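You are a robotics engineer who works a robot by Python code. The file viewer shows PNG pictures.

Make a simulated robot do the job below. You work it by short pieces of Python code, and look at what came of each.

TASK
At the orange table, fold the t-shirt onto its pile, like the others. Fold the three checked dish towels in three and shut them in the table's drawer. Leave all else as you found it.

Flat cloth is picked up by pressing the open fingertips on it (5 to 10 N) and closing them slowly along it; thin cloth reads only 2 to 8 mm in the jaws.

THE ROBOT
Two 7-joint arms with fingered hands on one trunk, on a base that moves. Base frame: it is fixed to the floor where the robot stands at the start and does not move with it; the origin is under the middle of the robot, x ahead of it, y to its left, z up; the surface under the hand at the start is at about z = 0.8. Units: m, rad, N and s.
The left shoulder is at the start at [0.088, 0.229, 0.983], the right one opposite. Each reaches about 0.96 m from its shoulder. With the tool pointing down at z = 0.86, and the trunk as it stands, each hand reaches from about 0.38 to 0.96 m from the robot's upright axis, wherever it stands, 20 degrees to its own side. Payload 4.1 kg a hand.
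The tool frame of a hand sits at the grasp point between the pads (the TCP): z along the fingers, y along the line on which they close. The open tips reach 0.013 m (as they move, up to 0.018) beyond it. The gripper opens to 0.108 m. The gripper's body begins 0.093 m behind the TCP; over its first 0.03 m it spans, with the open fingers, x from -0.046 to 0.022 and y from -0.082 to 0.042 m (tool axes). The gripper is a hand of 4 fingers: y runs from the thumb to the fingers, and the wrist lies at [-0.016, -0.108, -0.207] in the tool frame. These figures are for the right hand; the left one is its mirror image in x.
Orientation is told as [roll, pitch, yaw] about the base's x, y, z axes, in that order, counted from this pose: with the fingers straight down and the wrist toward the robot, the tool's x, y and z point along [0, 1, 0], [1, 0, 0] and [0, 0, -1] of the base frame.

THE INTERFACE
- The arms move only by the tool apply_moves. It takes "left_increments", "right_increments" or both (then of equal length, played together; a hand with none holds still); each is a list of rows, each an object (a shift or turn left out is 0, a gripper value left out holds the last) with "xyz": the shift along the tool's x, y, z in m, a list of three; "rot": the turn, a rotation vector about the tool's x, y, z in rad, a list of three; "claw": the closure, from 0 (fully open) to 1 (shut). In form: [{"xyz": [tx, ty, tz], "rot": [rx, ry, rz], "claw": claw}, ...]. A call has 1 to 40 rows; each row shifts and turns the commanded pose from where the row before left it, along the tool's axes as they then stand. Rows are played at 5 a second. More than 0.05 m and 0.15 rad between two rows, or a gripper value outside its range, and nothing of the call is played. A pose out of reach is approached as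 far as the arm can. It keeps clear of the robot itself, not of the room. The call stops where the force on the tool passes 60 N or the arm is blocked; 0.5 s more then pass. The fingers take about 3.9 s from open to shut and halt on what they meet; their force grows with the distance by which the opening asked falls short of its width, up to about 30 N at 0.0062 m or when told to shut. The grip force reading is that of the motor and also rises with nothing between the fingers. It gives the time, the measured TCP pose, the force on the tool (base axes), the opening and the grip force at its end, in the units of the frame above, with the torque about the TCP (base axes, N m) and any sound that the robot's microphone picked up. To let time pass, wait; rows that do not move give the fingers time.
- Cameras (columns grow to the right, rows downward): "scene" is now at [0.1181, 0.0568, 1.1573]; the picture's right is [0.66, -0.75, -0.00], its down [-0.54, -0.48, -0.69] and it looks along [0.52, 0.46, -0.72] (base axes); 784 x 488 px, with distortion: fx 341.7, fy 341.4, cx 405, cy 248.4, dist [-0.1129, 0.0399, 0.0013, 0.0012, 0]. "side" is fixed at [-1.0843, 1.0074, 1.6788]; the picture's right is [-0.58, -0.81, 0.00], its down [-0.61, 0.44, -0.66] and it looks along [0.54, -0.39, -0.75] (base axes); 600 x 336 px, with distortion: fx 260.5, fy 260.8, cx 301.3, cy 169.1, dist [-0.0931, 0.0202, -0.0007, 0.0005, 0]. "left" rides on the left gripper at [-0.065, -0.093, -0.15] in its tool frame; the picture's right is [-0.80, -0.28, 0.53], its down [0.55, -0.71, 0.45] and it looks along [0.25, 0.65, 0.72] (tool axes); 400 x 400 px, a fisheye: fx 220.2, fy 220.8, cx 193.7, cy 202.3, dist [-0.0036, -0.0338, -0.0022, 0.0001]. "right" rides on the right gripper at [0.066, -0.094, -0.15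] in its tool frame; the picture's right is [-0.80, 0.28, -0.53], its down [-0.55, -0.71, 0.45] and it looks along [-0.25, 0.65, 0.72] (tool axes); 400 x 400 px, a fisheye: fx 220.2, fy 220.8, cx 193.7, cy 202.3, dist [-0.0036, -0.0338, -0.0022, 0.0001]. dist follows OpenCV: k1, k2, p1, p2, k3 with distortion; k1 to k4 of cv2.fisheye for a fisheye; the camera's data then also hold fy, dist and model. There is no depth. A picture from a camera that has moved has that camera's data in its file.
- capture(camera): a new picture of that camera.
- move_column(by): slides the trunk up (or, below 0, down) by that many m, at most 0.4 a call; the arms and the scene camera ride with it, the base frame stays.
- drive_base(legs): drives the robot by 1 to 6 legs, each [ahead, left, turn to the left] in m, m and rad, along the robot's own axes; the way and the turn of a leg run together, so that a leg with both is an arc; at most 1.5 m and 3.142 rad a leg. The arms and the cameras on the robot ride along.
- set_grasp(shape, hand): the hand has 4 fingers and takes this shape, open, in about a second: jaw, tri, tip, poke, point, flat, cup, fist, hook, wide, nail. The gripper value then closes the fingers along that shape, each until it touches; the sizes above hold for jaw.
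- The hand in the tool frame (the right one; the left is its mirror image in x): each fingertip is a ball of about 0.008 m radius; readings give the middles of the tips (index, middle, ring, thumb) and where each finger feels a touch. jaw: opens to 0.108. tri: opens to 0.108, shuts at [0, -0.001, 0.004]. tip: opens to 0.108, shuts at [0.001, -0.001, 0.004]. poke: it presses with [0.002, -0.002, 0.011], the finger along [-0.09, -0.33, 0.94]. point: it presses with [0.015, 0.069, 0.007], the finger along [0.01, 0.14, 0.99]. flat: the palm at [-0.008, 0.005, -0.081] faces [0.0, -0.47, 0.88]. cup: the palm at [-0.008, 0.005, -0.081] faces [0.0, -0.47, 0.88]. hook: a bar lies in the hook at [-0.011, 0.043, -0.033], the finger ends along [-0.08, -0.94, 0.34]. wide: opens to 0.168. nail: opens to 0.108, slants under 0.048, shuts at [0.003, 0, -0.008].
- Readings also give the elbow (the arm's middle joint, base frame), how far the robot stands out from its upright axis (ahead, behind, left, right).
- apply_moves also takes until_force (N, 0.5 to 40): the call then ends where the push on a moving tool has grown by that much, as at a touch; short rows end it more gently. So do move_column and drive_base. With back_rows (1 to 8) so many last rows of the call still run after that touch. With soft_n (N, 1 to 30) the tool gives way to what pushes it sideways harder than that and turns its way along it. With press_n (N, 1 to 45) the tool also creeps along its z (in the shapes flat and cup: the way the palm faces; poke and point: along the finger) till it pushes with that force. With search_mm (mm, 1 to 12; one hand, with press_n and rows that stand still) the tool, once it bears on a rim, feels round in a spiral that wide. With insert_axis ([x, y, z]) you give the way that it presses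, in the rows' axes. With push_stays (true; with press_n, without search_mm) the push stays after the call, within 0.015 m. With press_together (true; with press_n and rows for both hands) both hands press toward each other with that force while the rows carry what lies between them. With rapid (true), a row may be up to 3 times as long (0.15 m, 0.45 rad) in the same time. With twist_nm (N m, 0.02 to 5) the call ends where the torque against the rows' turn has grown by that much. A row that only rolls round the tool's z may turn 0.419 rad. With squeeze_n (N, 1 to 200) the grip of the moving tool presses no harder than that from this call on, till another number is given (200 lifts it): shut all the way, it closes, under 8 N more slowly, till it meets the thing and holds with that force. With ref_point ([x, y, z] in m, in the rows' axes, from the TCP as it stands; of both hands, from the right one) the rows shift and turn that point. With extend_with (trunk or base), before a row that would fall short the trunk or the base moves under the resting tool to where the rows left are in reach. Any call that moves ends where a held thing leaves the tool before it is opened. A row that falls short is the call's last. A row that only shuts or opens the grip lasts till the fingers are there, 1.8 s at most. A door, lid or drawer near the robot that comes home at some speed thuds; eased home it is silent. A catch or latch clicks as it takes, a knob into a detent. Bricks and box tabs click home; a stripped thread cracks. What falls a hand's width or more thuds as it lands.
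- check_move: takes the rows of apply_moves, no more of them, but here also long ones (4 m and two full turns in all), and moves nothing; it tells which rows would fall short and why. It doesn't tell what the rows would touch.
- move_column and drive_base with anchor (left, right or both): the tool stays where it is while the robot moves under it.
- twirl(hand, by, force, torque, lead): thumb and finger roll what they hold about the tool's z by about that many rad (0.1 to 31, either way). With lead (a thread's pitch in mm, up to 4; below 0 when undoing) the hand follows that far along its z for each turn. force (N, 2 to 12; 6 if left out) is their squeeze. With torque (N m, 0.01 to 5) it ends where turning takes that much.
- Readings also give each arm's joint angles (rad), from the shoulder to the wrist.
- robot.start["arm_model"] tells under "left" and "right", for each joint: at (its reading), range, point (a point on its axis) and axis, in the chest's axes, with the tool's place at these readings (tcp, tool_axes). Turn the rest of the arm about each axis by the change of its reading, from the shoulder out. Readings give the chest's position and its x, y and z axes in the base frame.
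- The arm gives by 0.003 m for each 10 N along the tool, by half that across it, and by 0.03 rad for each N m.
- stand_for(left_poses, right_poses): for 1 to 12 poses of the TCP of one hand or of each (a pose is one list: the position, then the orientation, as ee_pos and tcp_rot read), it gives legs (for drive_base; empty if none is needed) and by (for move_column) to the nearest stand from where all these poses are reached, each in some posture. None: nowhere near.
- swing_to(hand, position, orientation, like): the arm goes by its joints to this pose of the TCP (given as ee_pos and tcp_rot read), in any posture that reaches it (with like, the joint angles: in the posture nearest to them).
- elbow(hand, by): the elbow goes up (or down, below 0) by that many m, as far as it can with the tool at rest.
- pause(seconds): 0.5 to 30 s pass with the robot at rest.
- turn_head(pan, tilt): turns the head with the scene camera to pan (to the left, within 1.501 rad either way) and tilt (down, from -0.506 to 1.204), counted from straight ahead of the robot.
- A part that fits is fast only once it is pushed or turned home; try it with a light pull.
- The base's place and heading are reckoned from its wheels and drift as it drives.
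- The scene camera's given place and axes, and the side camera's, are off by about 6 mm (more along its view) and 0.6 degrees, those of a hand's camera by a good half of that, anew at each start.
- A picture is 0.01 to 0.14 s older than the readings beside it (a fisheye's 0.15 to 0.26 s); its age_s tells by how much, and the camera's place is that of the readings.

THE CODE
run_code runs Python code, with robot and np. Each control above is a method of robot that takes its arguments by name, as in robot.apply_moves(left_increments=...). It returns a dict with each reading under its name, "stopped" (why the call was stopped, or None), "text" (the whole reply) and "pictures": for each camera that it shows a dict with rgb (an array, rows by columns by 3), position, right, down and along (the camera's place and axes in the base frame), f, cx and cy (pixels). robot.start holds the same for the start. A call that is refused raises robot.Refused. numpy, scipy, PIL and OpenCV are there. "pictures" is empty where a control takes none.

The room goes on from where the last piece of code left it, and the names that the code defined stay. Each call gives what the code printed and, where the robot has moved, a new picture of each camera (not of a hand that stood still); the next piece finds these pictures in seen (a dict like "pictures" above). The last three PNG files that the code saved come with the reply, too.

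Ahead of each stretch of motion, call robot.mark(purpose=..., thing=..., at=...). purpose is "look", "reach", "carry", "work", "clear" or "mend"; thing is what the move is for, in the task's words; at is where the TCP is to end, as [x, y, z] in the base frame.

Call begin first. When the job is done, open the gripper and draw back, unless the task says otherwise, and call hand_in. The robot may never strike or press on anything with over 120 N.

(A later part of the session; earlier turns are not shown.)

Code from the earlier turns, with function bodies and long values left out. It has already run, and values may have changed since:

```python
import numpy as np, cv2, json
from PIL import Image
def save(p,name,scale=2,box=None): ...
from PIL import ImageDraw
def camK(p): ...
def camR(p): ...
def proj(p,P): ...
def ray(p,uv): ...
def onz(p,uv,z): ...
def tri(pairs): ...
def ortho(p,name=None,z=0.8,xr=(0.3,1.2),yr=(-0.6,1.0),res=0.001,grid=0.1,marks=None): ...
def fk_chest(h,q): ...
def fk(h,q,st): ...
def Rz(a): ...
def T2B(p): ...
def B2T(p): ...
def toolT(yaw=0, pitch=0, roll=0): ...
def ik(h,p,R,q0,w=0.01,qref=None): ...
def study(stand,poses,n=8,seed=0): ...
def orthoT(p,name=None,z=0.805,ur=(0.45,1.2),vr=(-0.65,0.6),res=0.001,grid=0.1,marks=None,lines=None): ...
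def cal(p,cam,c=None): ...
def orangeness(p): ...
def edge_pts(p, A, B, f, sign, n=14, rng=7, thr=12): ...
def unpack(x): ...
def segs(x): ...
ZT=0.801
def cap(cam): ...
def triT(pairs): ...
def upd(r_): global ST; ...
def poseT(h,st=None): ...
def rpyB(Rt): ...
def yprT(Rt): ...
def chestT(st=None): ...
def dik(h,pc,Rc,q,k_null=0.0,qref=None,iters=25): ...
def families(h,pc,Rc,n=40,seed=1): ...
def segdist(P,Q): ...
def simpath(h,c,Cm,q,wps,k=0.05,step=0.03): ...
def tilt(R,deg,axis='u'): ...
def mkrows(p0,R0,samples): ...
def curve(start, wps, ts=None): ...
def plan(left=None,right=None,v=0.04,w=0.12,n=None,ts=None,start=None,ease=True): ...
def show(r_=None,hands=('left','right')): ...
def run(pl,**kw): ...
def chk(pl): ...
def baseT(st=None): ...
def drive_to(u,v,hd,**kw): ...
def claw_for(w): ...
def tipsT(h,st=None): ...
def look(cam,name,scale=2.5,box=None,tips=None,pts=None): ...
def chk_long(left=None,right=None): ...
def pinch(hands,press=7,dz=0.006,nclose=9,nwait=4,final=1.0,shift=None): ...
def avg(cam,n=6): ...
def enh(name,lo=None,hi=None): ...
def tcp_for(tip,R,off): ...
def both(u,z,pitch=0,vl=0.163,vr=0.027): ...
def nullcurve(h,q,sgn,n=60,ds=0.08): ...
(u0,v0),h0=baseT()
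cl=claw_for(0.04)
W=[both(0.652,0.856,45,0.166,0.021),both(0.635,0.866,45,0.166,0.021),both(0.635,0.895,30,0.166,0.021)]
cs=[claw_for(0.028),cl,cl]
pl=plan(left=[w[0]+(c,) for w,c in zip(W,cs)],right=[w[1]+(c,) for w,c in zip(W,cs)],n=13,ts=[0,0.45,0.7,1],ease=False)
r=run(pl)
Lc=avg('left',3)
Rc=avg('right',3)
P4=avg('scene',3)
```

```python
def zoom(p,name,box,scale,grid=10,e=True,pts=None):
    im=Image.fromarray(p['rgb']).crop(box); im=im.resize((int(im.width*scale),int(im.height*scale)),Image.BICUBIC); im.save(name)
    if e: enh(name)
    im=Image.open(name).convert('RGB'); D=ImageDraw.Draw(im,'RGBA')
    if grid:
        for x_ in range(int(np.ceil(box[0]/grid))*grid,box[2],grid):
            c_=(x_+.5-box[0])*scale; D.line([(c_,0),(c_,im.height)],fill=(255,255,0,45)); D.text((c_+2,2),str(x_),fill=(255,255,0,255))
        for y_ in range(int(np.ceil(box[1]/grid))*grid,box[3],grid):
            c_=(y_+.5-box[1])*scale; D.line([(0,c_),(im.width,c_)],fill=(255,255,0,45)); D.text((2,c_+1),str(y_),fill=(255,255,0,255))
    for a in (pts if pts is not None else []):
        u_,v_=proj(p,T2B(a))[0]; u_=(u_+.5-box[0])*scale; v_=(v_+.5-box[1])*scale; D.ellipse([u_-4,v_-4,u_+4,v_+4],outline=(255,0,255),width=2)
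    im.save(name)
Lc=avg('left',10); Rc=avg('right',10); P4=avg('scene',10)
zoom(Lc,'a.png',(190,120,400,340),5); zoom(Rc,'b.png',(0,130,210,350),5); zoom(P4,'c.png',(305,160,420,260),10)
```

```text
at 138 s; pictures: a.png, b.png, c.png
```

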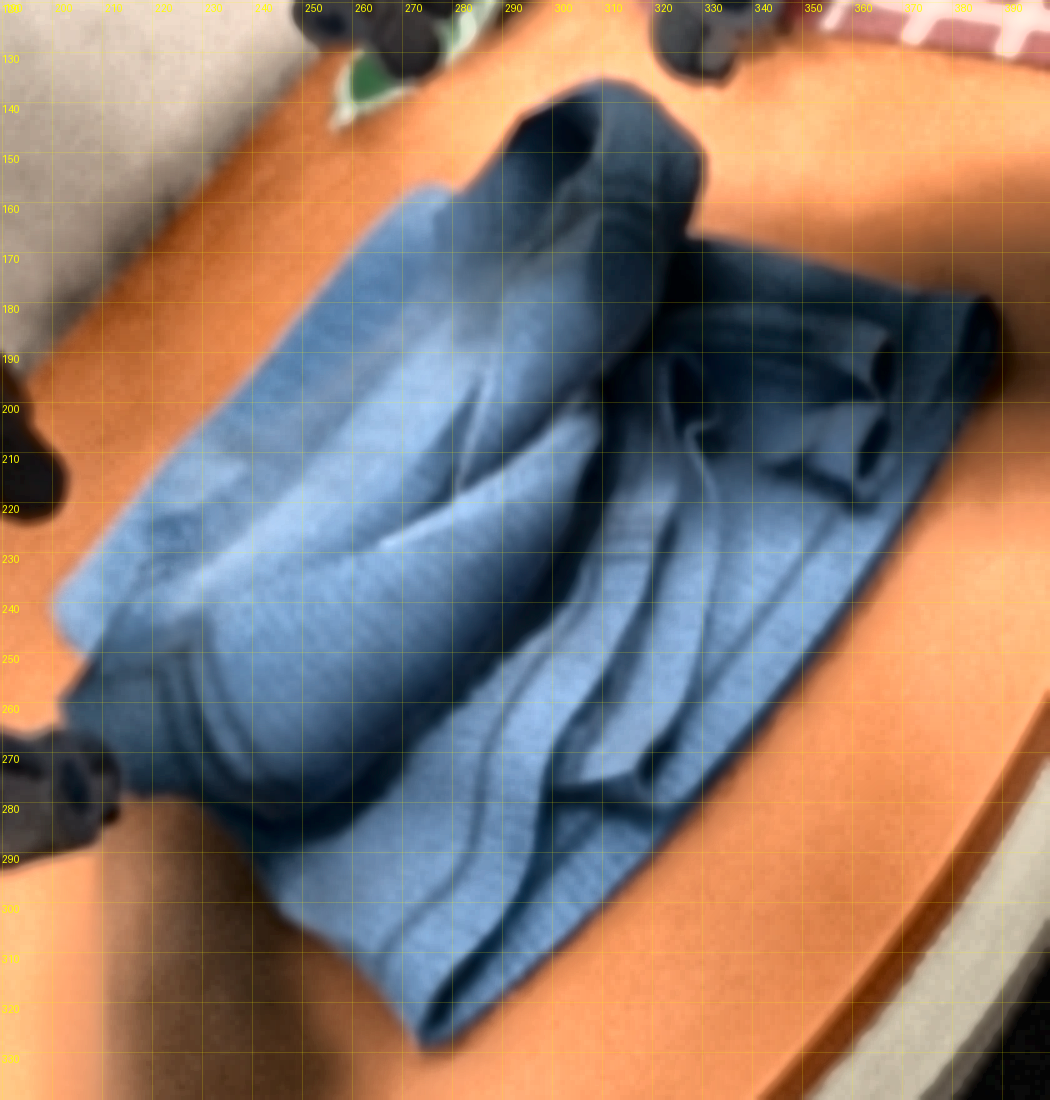

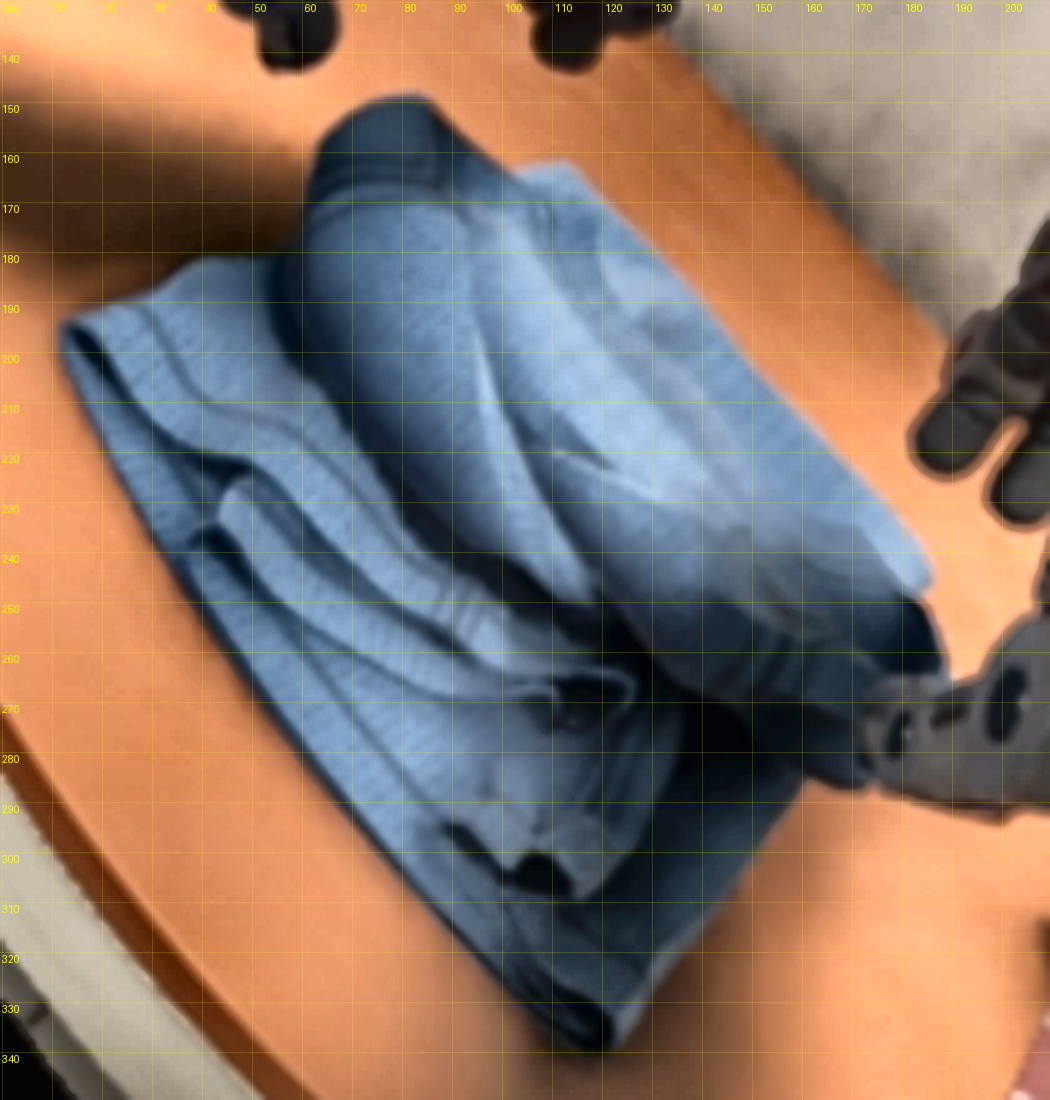

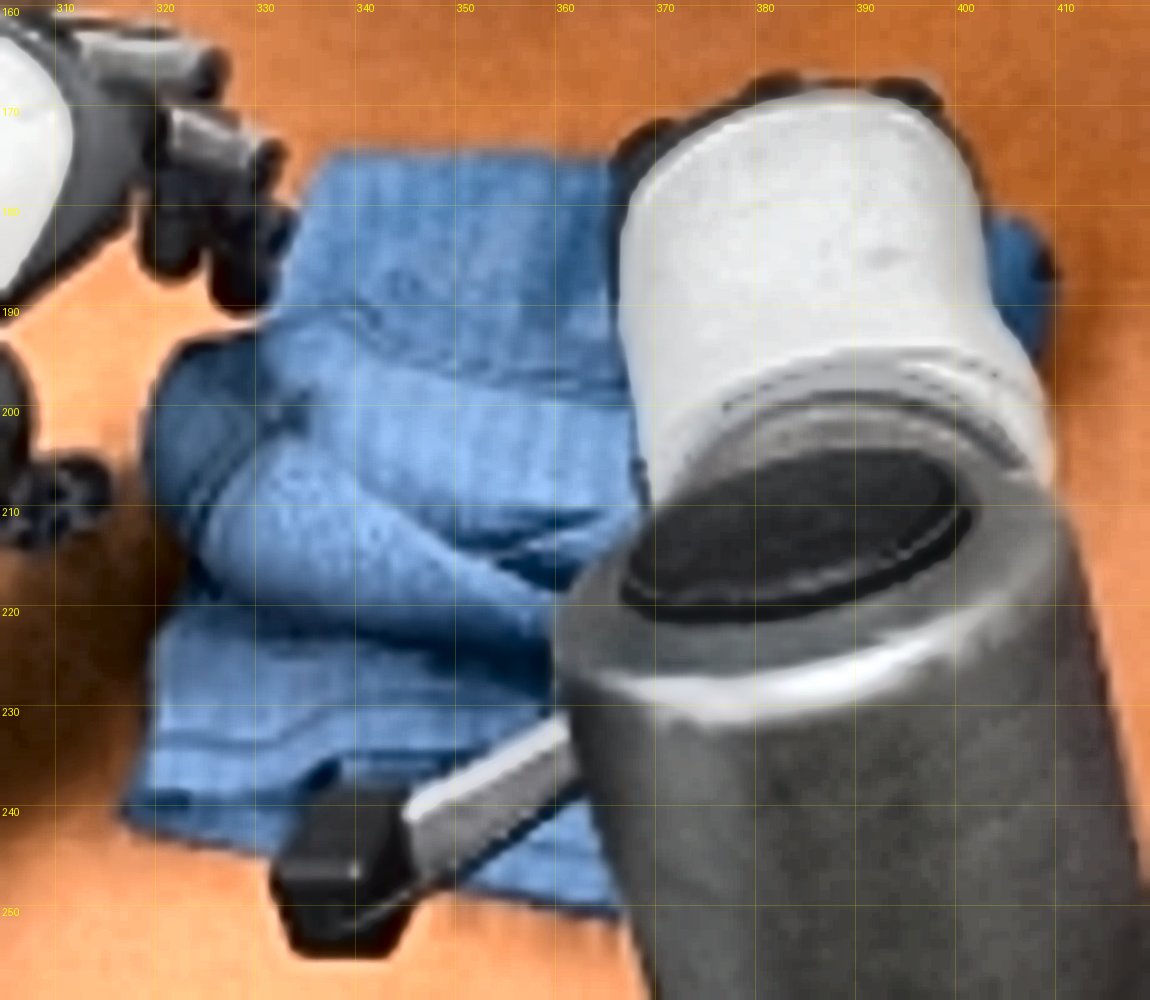

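```python
print('hem L',triT([(Lc,(276,328)),(Rc,(12,194)),(P4,(317,241))]))
print('sleeve seam L top',triT([(Lc,(226,246)),(Rc,(90,168)),(P4,(331,201))]))
print('neck L',triT([(Lc,(223,221)),(Rc,(118,176)),(P4,(345,187))]))
print('fold L',triT([(Lc,(200,240)),(Rc,(112,162)),(P4,(337,175))]))
print('fold R',triT([(Lc,(276,157)),(Rc,(186,246)),(P4,(407,182))]))
print('crease',triT([(Lc,(281,218)),(Rc,(104,226)),(P4,(354,215))]))
print('wrinkle',triT([(Lc,(287,194)),(Rc,(130,228))]))
for z in (0.82,0.83,0.84): print(z,B2T(onz(P4,[(345,187),(362,194)],z)))
```

```text
hem L (array([0.5764, 0.1692, 0.8172]), array([0.0012, 0.0006, 0.0014]))
sleeve seam L top (array([0.6637, 0.1544, 0.8575]), array([0.0017, 0.0008, 0.0025]))
neck L (array([0.7181, 0.1383, 0.8544]), array([0.0021, 0.002 , 0.0025]))
fold L (array([0.787 , 0.1847, 0.8314]), array([0.0017, 0.0023, 0.0014]))
fold R (array([ 0.7882, -0.0001,  0.8285]), array([0.0021, 0.0029, 0.0048]))
crease (array([0.6446, 0.0956, 0.8395]), array([0.0016, 0.0053, 0.0044]))
wrinkle (array([0.6531, 0.0723, 0.8503]), array([0.0014, 0.0014]))
0.82 [[0.7594 0.1563 0.82  ]
 [0.7406 0.107  0.82  ]]
0.83 [[0.7482 0.1517 0.83  ]
 [0.7298 0.1033 0.83  ]]
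0.84 [[0.7371 0.1471 0.84  ]
 [0.719  0.0996 0.84  ]]
at 138 s; pictures: none, as the robot has not moved
```

```python
print('jamb',B2T(onz(P4,[(252,419),(268,385)],0)))
robot.mark(purpose='work',thing='t-shirt: brush the collar flat',at=list(T2B([0.706,0.166,0.865])))
(u0,v0),h0=baseT()
r=drive_to(u0,v0-0.02,11,anchor='both'); show(r); print(baseT())
cl=0.05; off=np.array([0,0.058,0.004])
def fing(u,z,pitch=-25):
    (pl_,Rl),(pr_,Rr_)=both(0,0,pitch)
    return (np.array([u,0.149,z])-Rl@off,Rl,cl),(np.array([u,0.039,z])-Rr_@off,Rr_,cl)
W=[fing(0.745,0.895,-5),fing(0.762,0.86,-22),fing(0.758,0.839)]
pl=plan(left=[w[0] for w in W],right=[w[1] for w in W],v=0.025,w=0.11,n=14); chk(pl)
W2=W+[fing(0.58,0.835)]; chk(plan(left=[w[0] for w in W2],right=[w[1] for w in W2]))
```

```text
jamb [[0.3157 0.5209 0.    ]
 [0.4515 0.5102 0.    ]]
t 140.4 stopped: None
  left [0.6364 0.1652 0.8953] [-21.   30.   10.3] w 0.0392 gf 0.0 F [-3.4, 0.9, -0.1] elb [0.2  0.44 1.09] q [ 0.84  1.08 -1.32  1.9  -0.26 -0.61  1.49]
  right [0.6357 0.0203 0.895 ] [ 20.7  30.2 -10.3] w 0.0408 gf 0.0 F [-1.1, 1.9, -2.4] elb [ 0.48 -0.37  1.04] q [ 1.09  0.45 -1.52  1.83 -0.1  -1.55  1.61]
(array([-0.005 , -0.1419]), np.float64(11.203044622871092))
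14 rows: every row is in reach
19 rows: every row is in reach
at 140 s; pictures: scene, side
```

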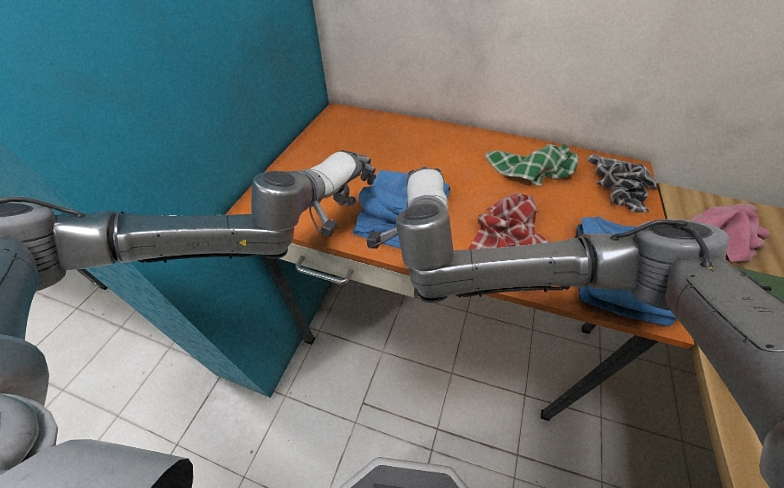

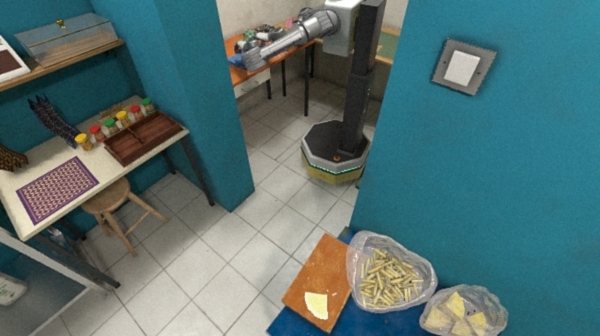

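```python
r=run(pl); show(r); print(tipsT('left'),tipsT('right'))
Lc=avg('left',4); Rc=avg('right',4); P4=avg('scene',4)
zoom(Lc,'a.png',(130,80,400,380),3.4,grid=0); zoom(Rc,'b.png',(0,80,270,380),3.4,grid=0); save(P4,'c.png',5,(290,100,510,280))
```

```text
t 144.3 stopped: None
  left [0.7095 0.1669 0.8636] [-19.6 -21.6  -8.3] w 0.1036 gf 0.1 F [1.2, 0.2, 1.2] elb [0.38 0.28 1.23] q [ 1.54  0.65 -1.79  1.12  1.98 -0.86  0.17]
  right [0.709  0.0209 0.8641] [ 19.5 -21.7   8.2] w 0.1022 gf 0.1 F [0.8, -1.4, -3.3] elb [ 0.5  -0.31  1.1 ] q [ 1.25  0.37 -1.15  1.22  1.12 -1.29  0.99]
    left joints allow a turn about the tool's z of : [0.524, -0.698]
    right joints allow a turn about the tool's z of : [0.873, -1.047]
[[0.7561 0.1396 0.8386]
 [0.7622 0.1576 0.8367]
 [0.7699 0.1749 0.8376]
 [0.6585 0.1916 0.8821]] [[ 0.7572  0.0479  0.8393]
 [ 0.7623  0.0298  0.8371]
 [ 0.7683  0.0129  0.8384]
 [ 0.6592 -0.0035  0.8818]]
at 144 s; pictures: scene, right, left, side, a.png, b.png, c.png
```

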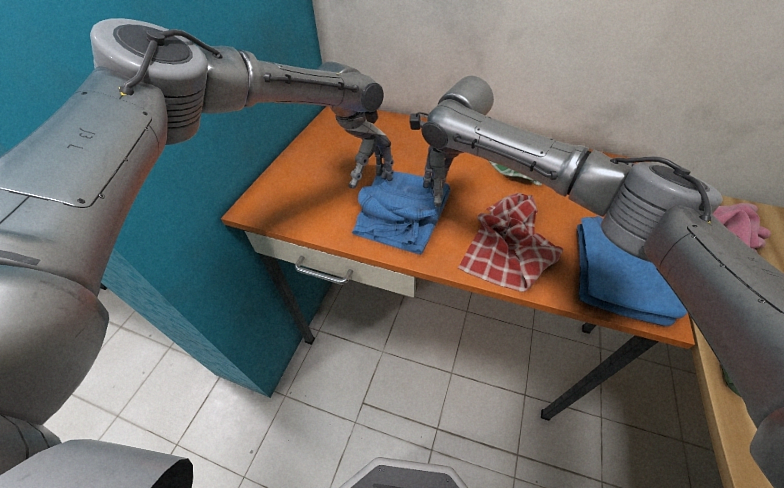

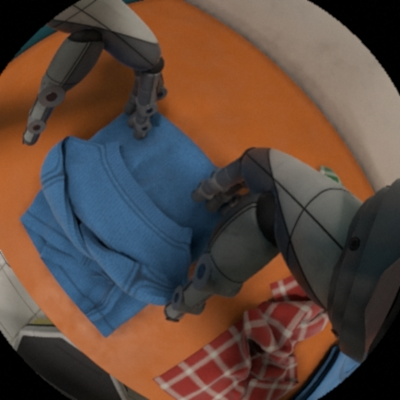

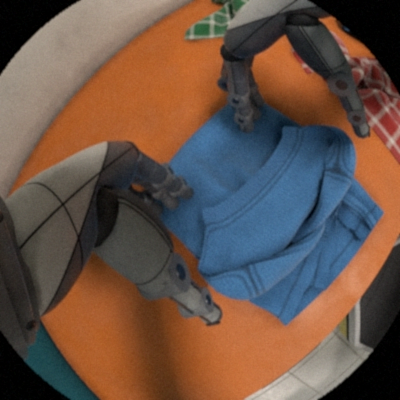

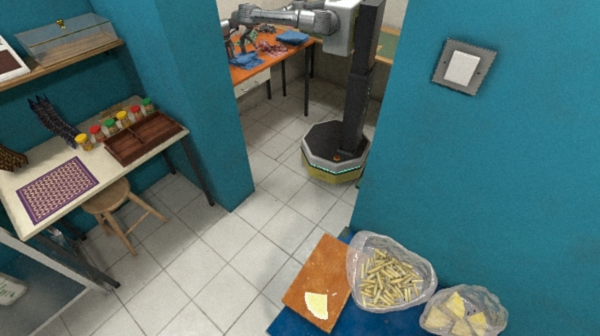

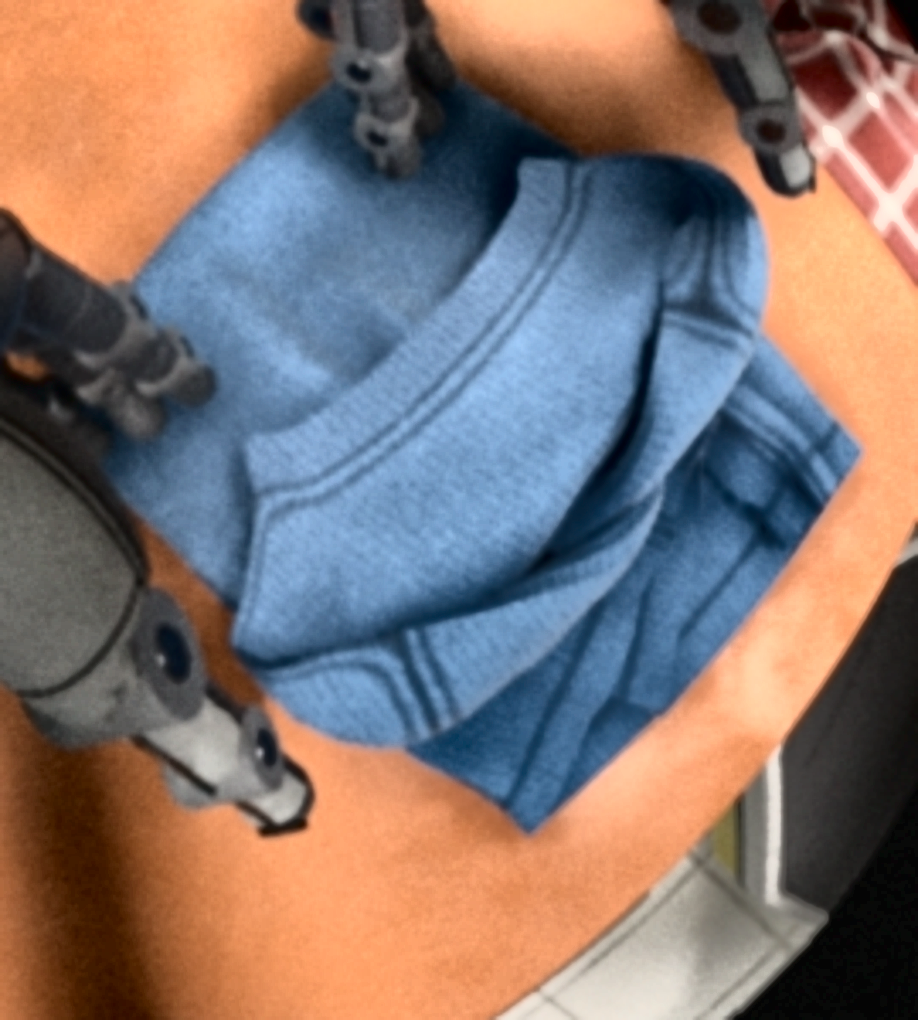

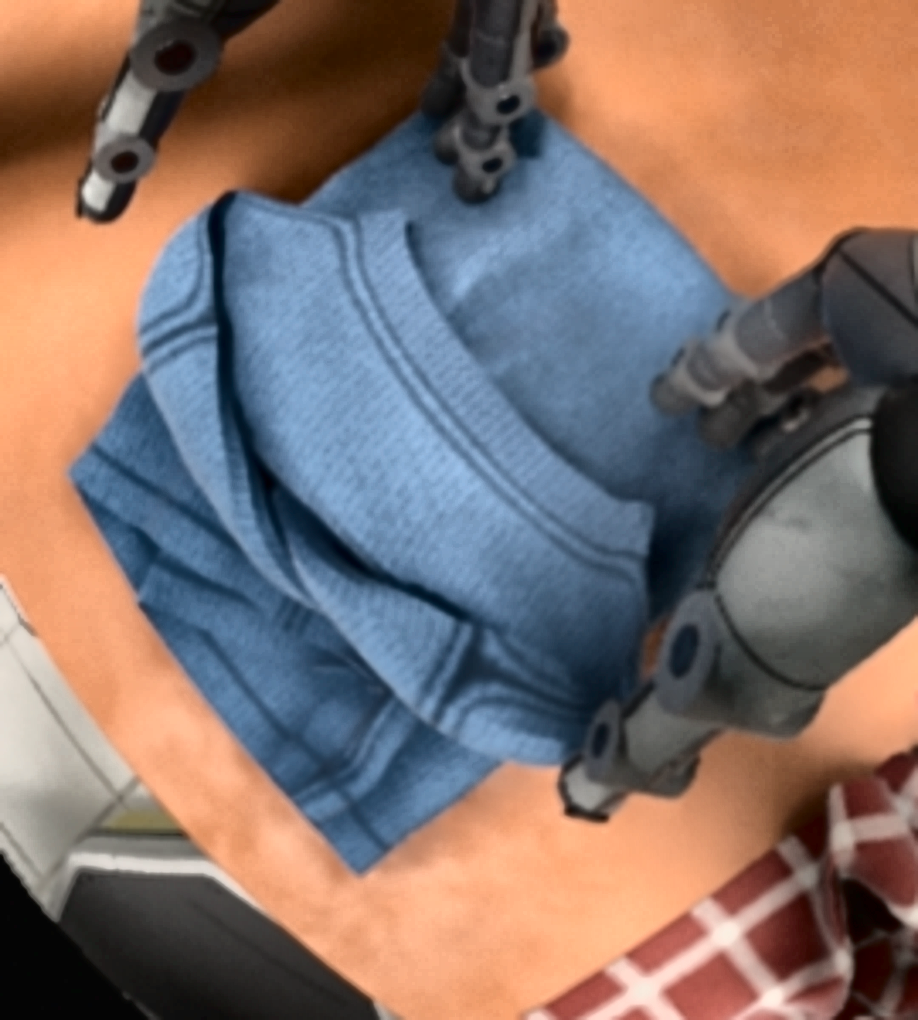

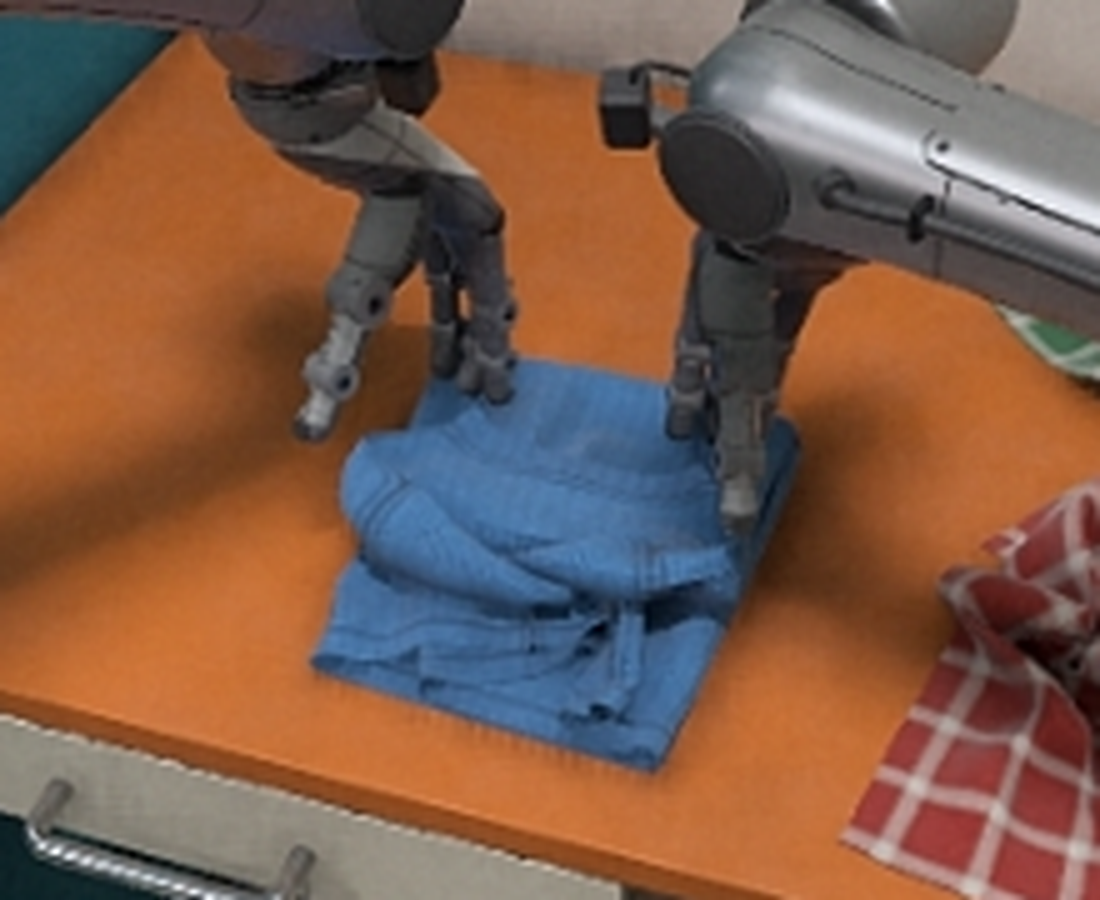

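```python
W=[fing(0.71,0.840),fing(0.655,0.843)]
r=run(plan(left=[w[0] for w in W],right=[w[1] for w in W],v=0.014)); show(r)
Lc=avg('left',3); Rc=avg('right',3); P4=avg('scene',3)
zoom(Lc,'a.png',(130,80,400,380),3.4,grid=0); zoom(Rc,'b.png',(0,80,270,380),3.4,grid=0); save(P4,'c.png',5,(290,100,510,280))
```

```text
t 146.9 stopped: None
  left [0.6051 0.1675 0.8688] [-19.4 -21.9  -7.8] w 0.1036 gf 0.1 F [1.7, 0.5, 0.7] elb [0.33 0.34 1.29] q [ 1.68  0.89 -2.02  1.69  1.76 -0.63  0.54]
  right [0.6055 0.0216 0.8674] [ 19.5 -21.7   8.2] w 0.1024 gf 0.1 F [0.6, -1.8, -0.1] elb [ 0.49 -0.36  1.08] q [ 1.16  0.46 -1.18  1.66  1.02 -1.41  1.3 ]
    left joints allow a turn about the tool's z of : [1.396, -0.873]
    right joints allow a turn about the tool's z of : [1.047, -1.92]
at 147 s; pictures: scene, right, left, side, a.png, b.png, c.png
```

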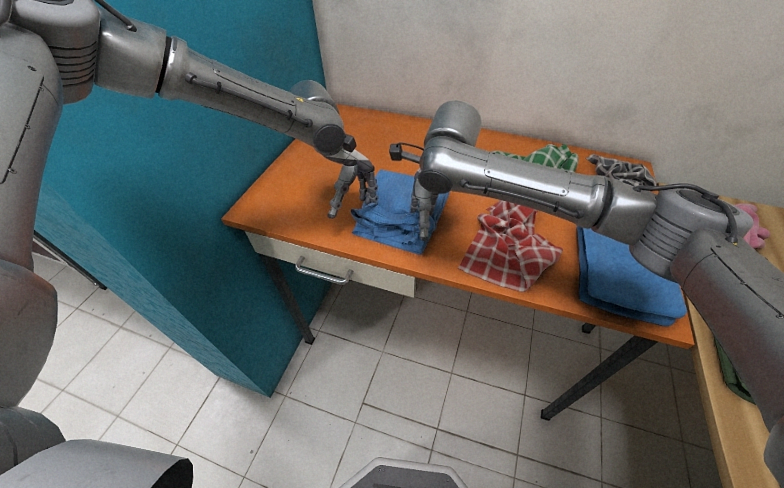

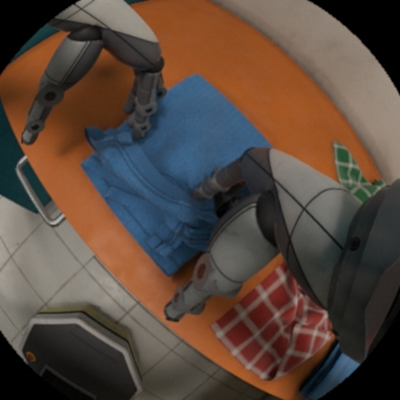

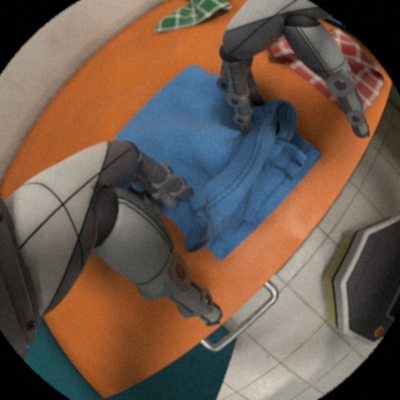

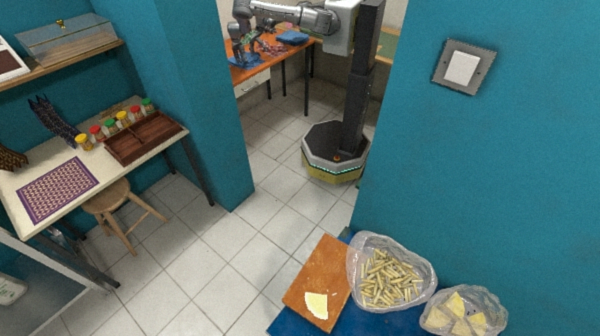

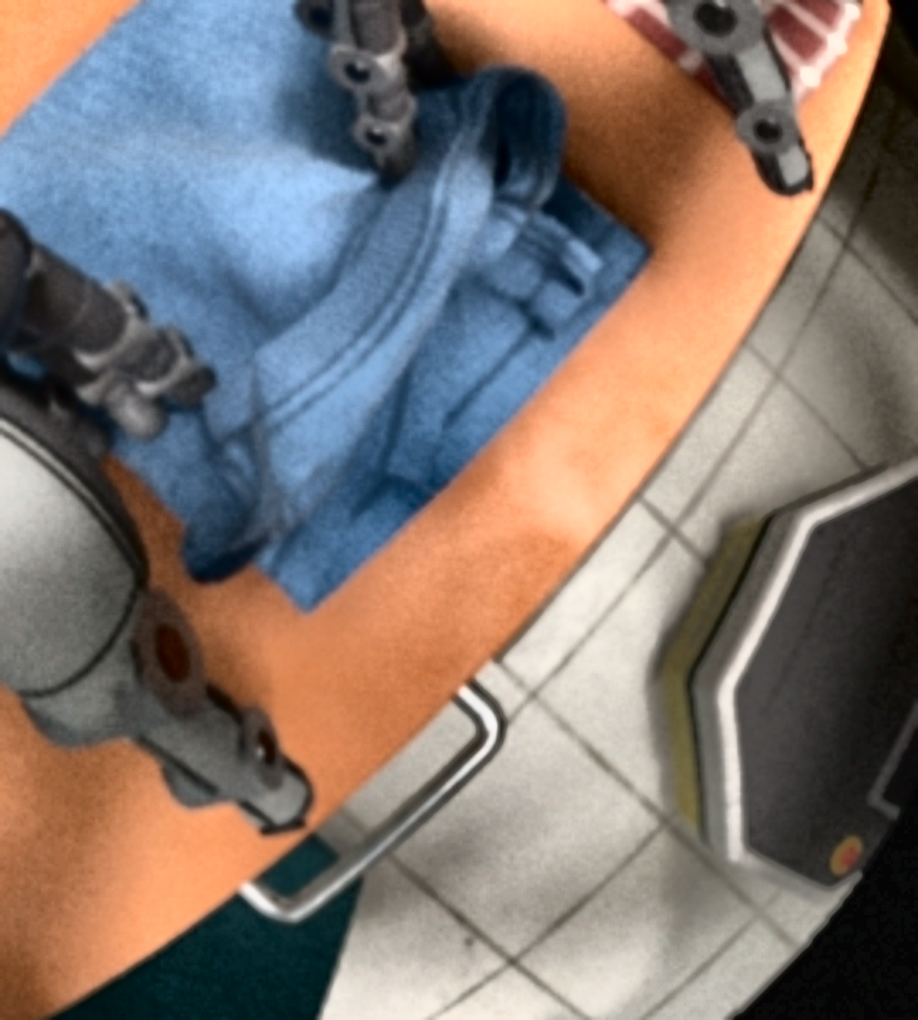

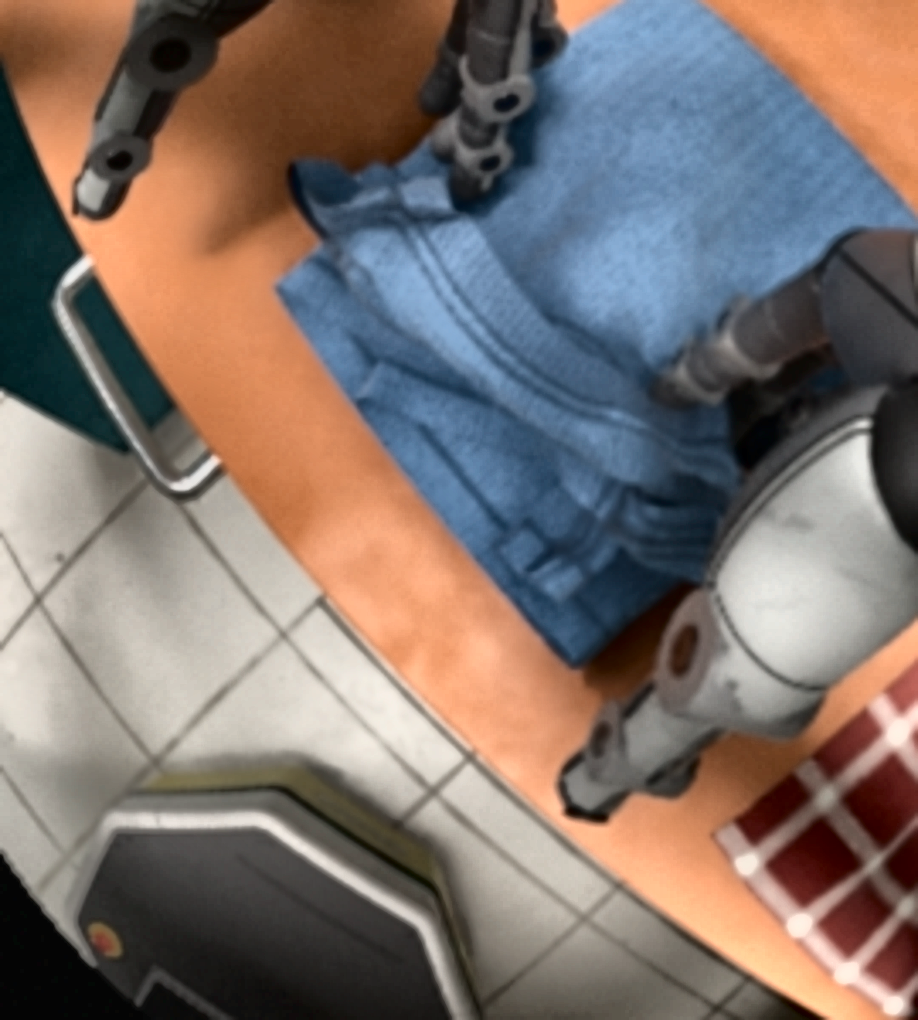

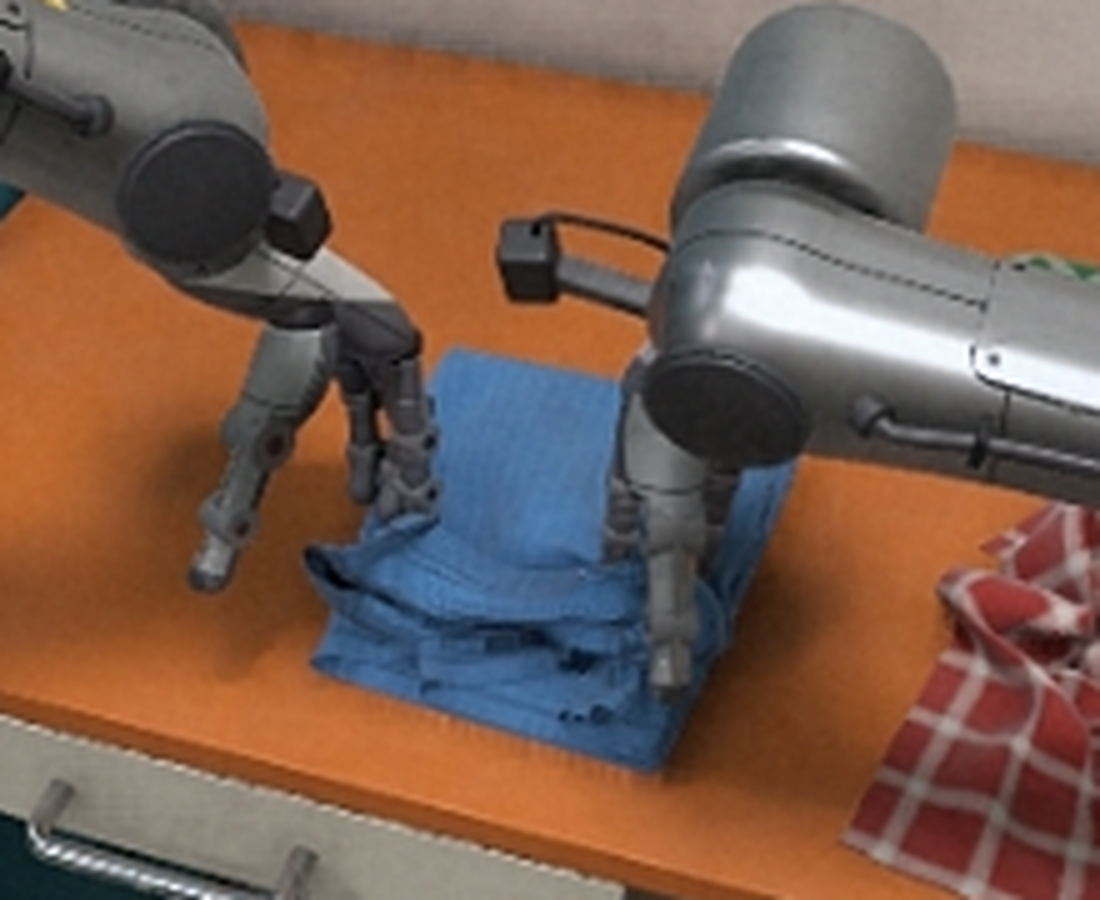

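```python
W=[fing(0.61,0.841),fing(0.565,0.836)]
r=run(plan(left=[w[0] for w in W],right=[w[1] for w in W],v=0.014)); show(r)
Lc=avg('left',3); Rc=avg('right',3); P4=avg('scene',3)
zoom(Lc,'a.png',(100,20,370,320),3.4,grid=0); zoom(Rc,'b.png',(30,20,300,320),3.4,grid=0); save(P4,'c.png',5,(290,110,510,290))
```

```text
t 149.3 stopped: None
  left [0.516  0.167  0.8613] [-19.1 -21.6  -8.3] w 0.1036 gf 0.1 F [-0.2, 0.2, 0.4] elb [0.29 0.38 1.31] q [ 1.72  1.04 -2.15  2.03  1.39 -0.52  0.9 ]
  right [0.5153 0.0207 0.8615] [ 19.5 -21.7   8.2] w 0.1024 gf 0.0 F [1.5, -1.4, -2.7] elb [ 0.48 -0.37  1.06] q [ 1.1   0.48 -1.22  1.93  0.93 -1.5   1.52]
    left joints allow a turn about the tool's z of : [0.175, -0.873]
    right joints allow a turn about the tool's z of : [1.222, -2.967]
at 149 s; pictures: scene, right, left, side, a.png, b.png, c.png
```

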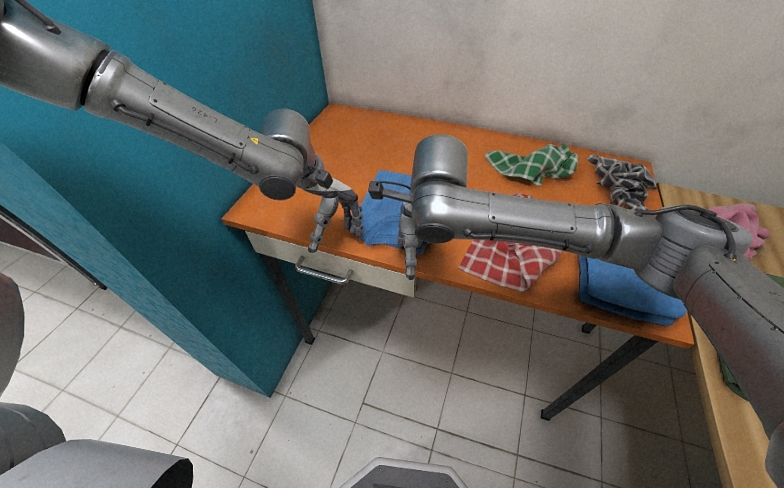

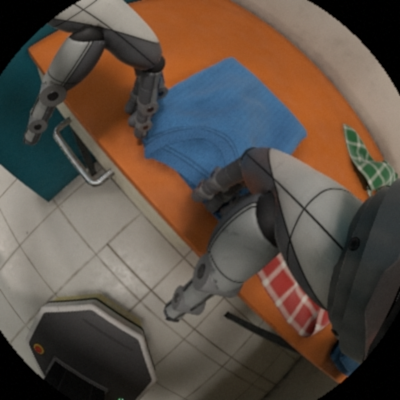

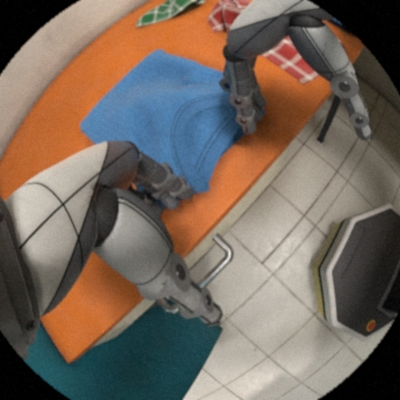

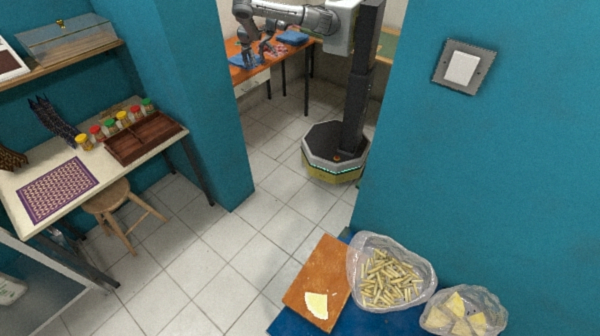

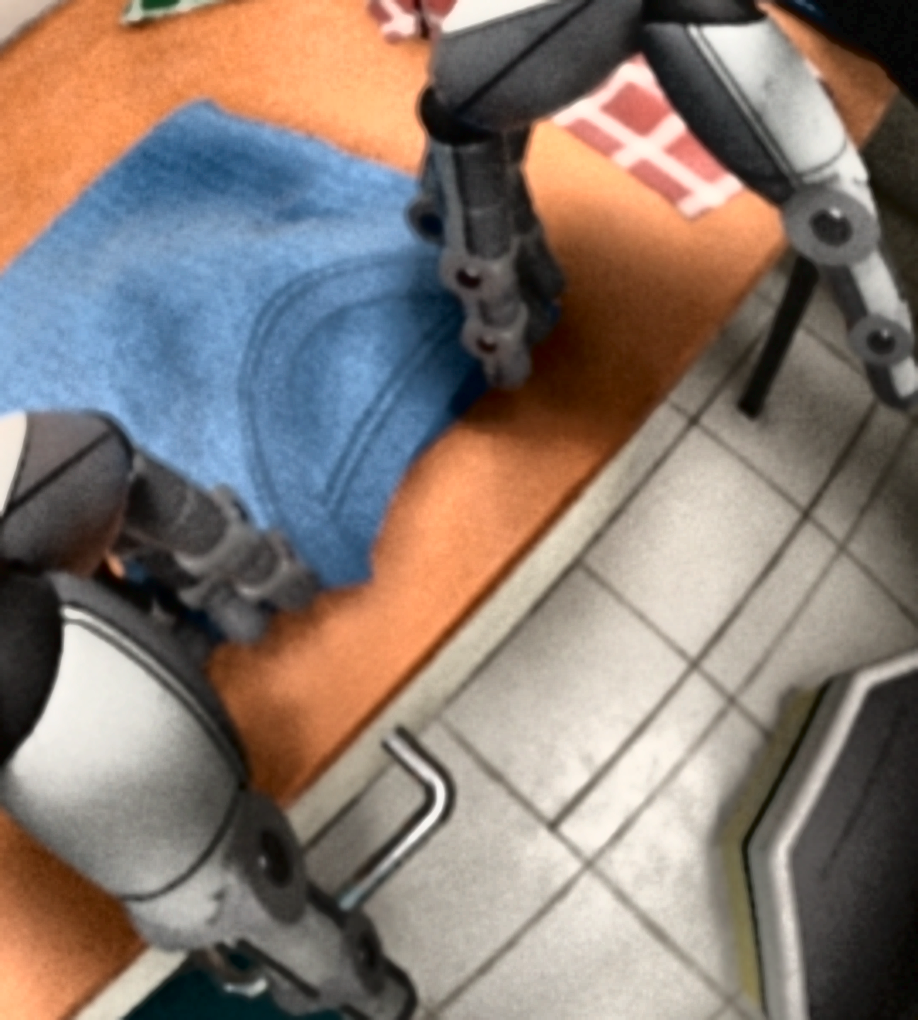

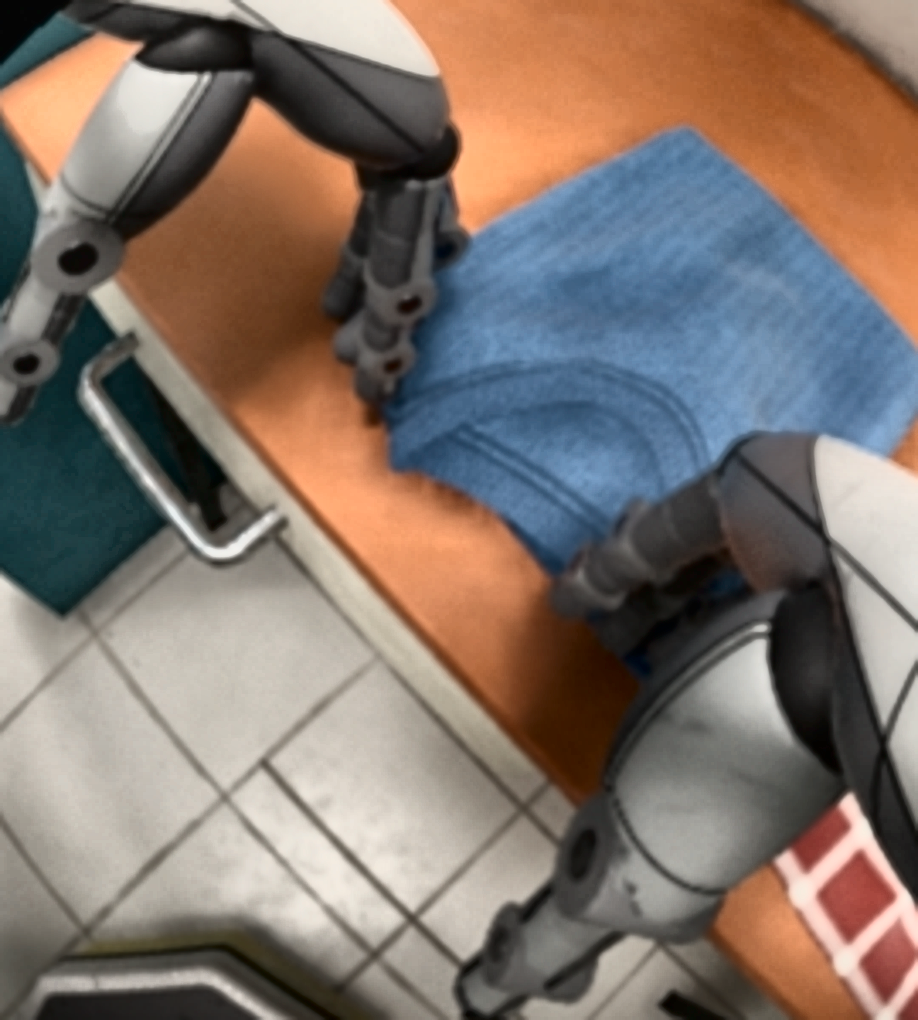

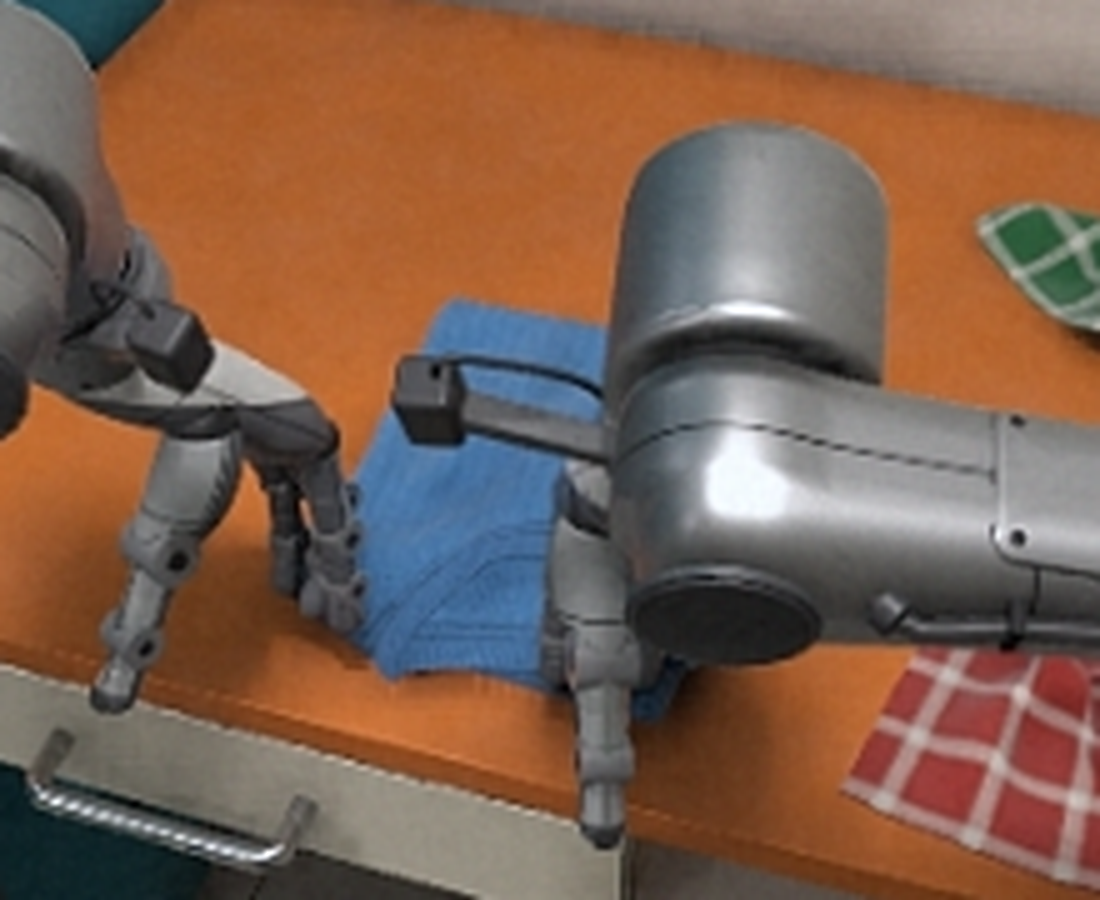

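```python
orthoT(avg('left',3),'a.png',z=ZT+0.02,ur=(0.5,0.9),vr=(-0.1,0.3),res=0.0005,grid=0.05)
orthoT(avg('right',3),'b.png',z=ZT+0.02,ur=(0.5,0.9),vr=(-0.1,0.3),res=0.0005,grid=0.05)
PC=np.array([0.693,0.093])
for y0 in (-30,-10,10):
    w=[([0.56,0.04,0.90],toolT(10,-12)),([*PC,0.88],toolT(y0,1)),([*PC,0.82],toolT(y0,1))]+[([*PC,0.82],toolT(y0+a,1)) for a in (45,90,135,180)]
    print(y0); chk(plan(right=w,left=[([0.52,0.2,0.92],toolT(-22,-10)),([0.53,0.28,0.95],toolT(-25,0))],v=0.05,w=0.15,ease=False))
```

```text
-30
30 rows: left hand would fall short: row 8 (row 8: the arm would meet the other arm; short by 0.005 m and 0.017 rad; another posture of the arm reaches the last pose; with extend_with the robot looks for a place from which the rows are in reach) | right hand would fall short: row 8, 27, 28, 29, 30 (row 8: the arm would meet the other arm; short by 0.03 m and 0.0 rad; no clear posture reaches the last pose from here; it does with the base 0.2 m ahead and 0.0 to the left; with extend_with the robot looks for a place from which the rows are in reach)
-10
29 rows: right hand would fall short: row 23, 24, 25, 26, 27, 28, 29 (row 23: the arm is stretched; short by 0.001 m and 0.14 rad; no clear posture reaches the last pose from here; it does with the base 0.2 m ahead and 0.0 to the left; with extend_with the robot looks for a place from which the rows are in reach)
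10
29 rows: right hand would fall short: row 20, 21, 22, 23, 24, 25, 26, 27, 28, 29 (row 20: the arm is stretched; short by 0.001 m and 0.087 rad; no clear posture reaches the last pose from here; it does with the base 0.2 m ahead and 0.0 to the left; with extend_with the robot looks for a place from which the rows are in reach)
at 149 s; pictures: scene, side, a.png, b.png
```

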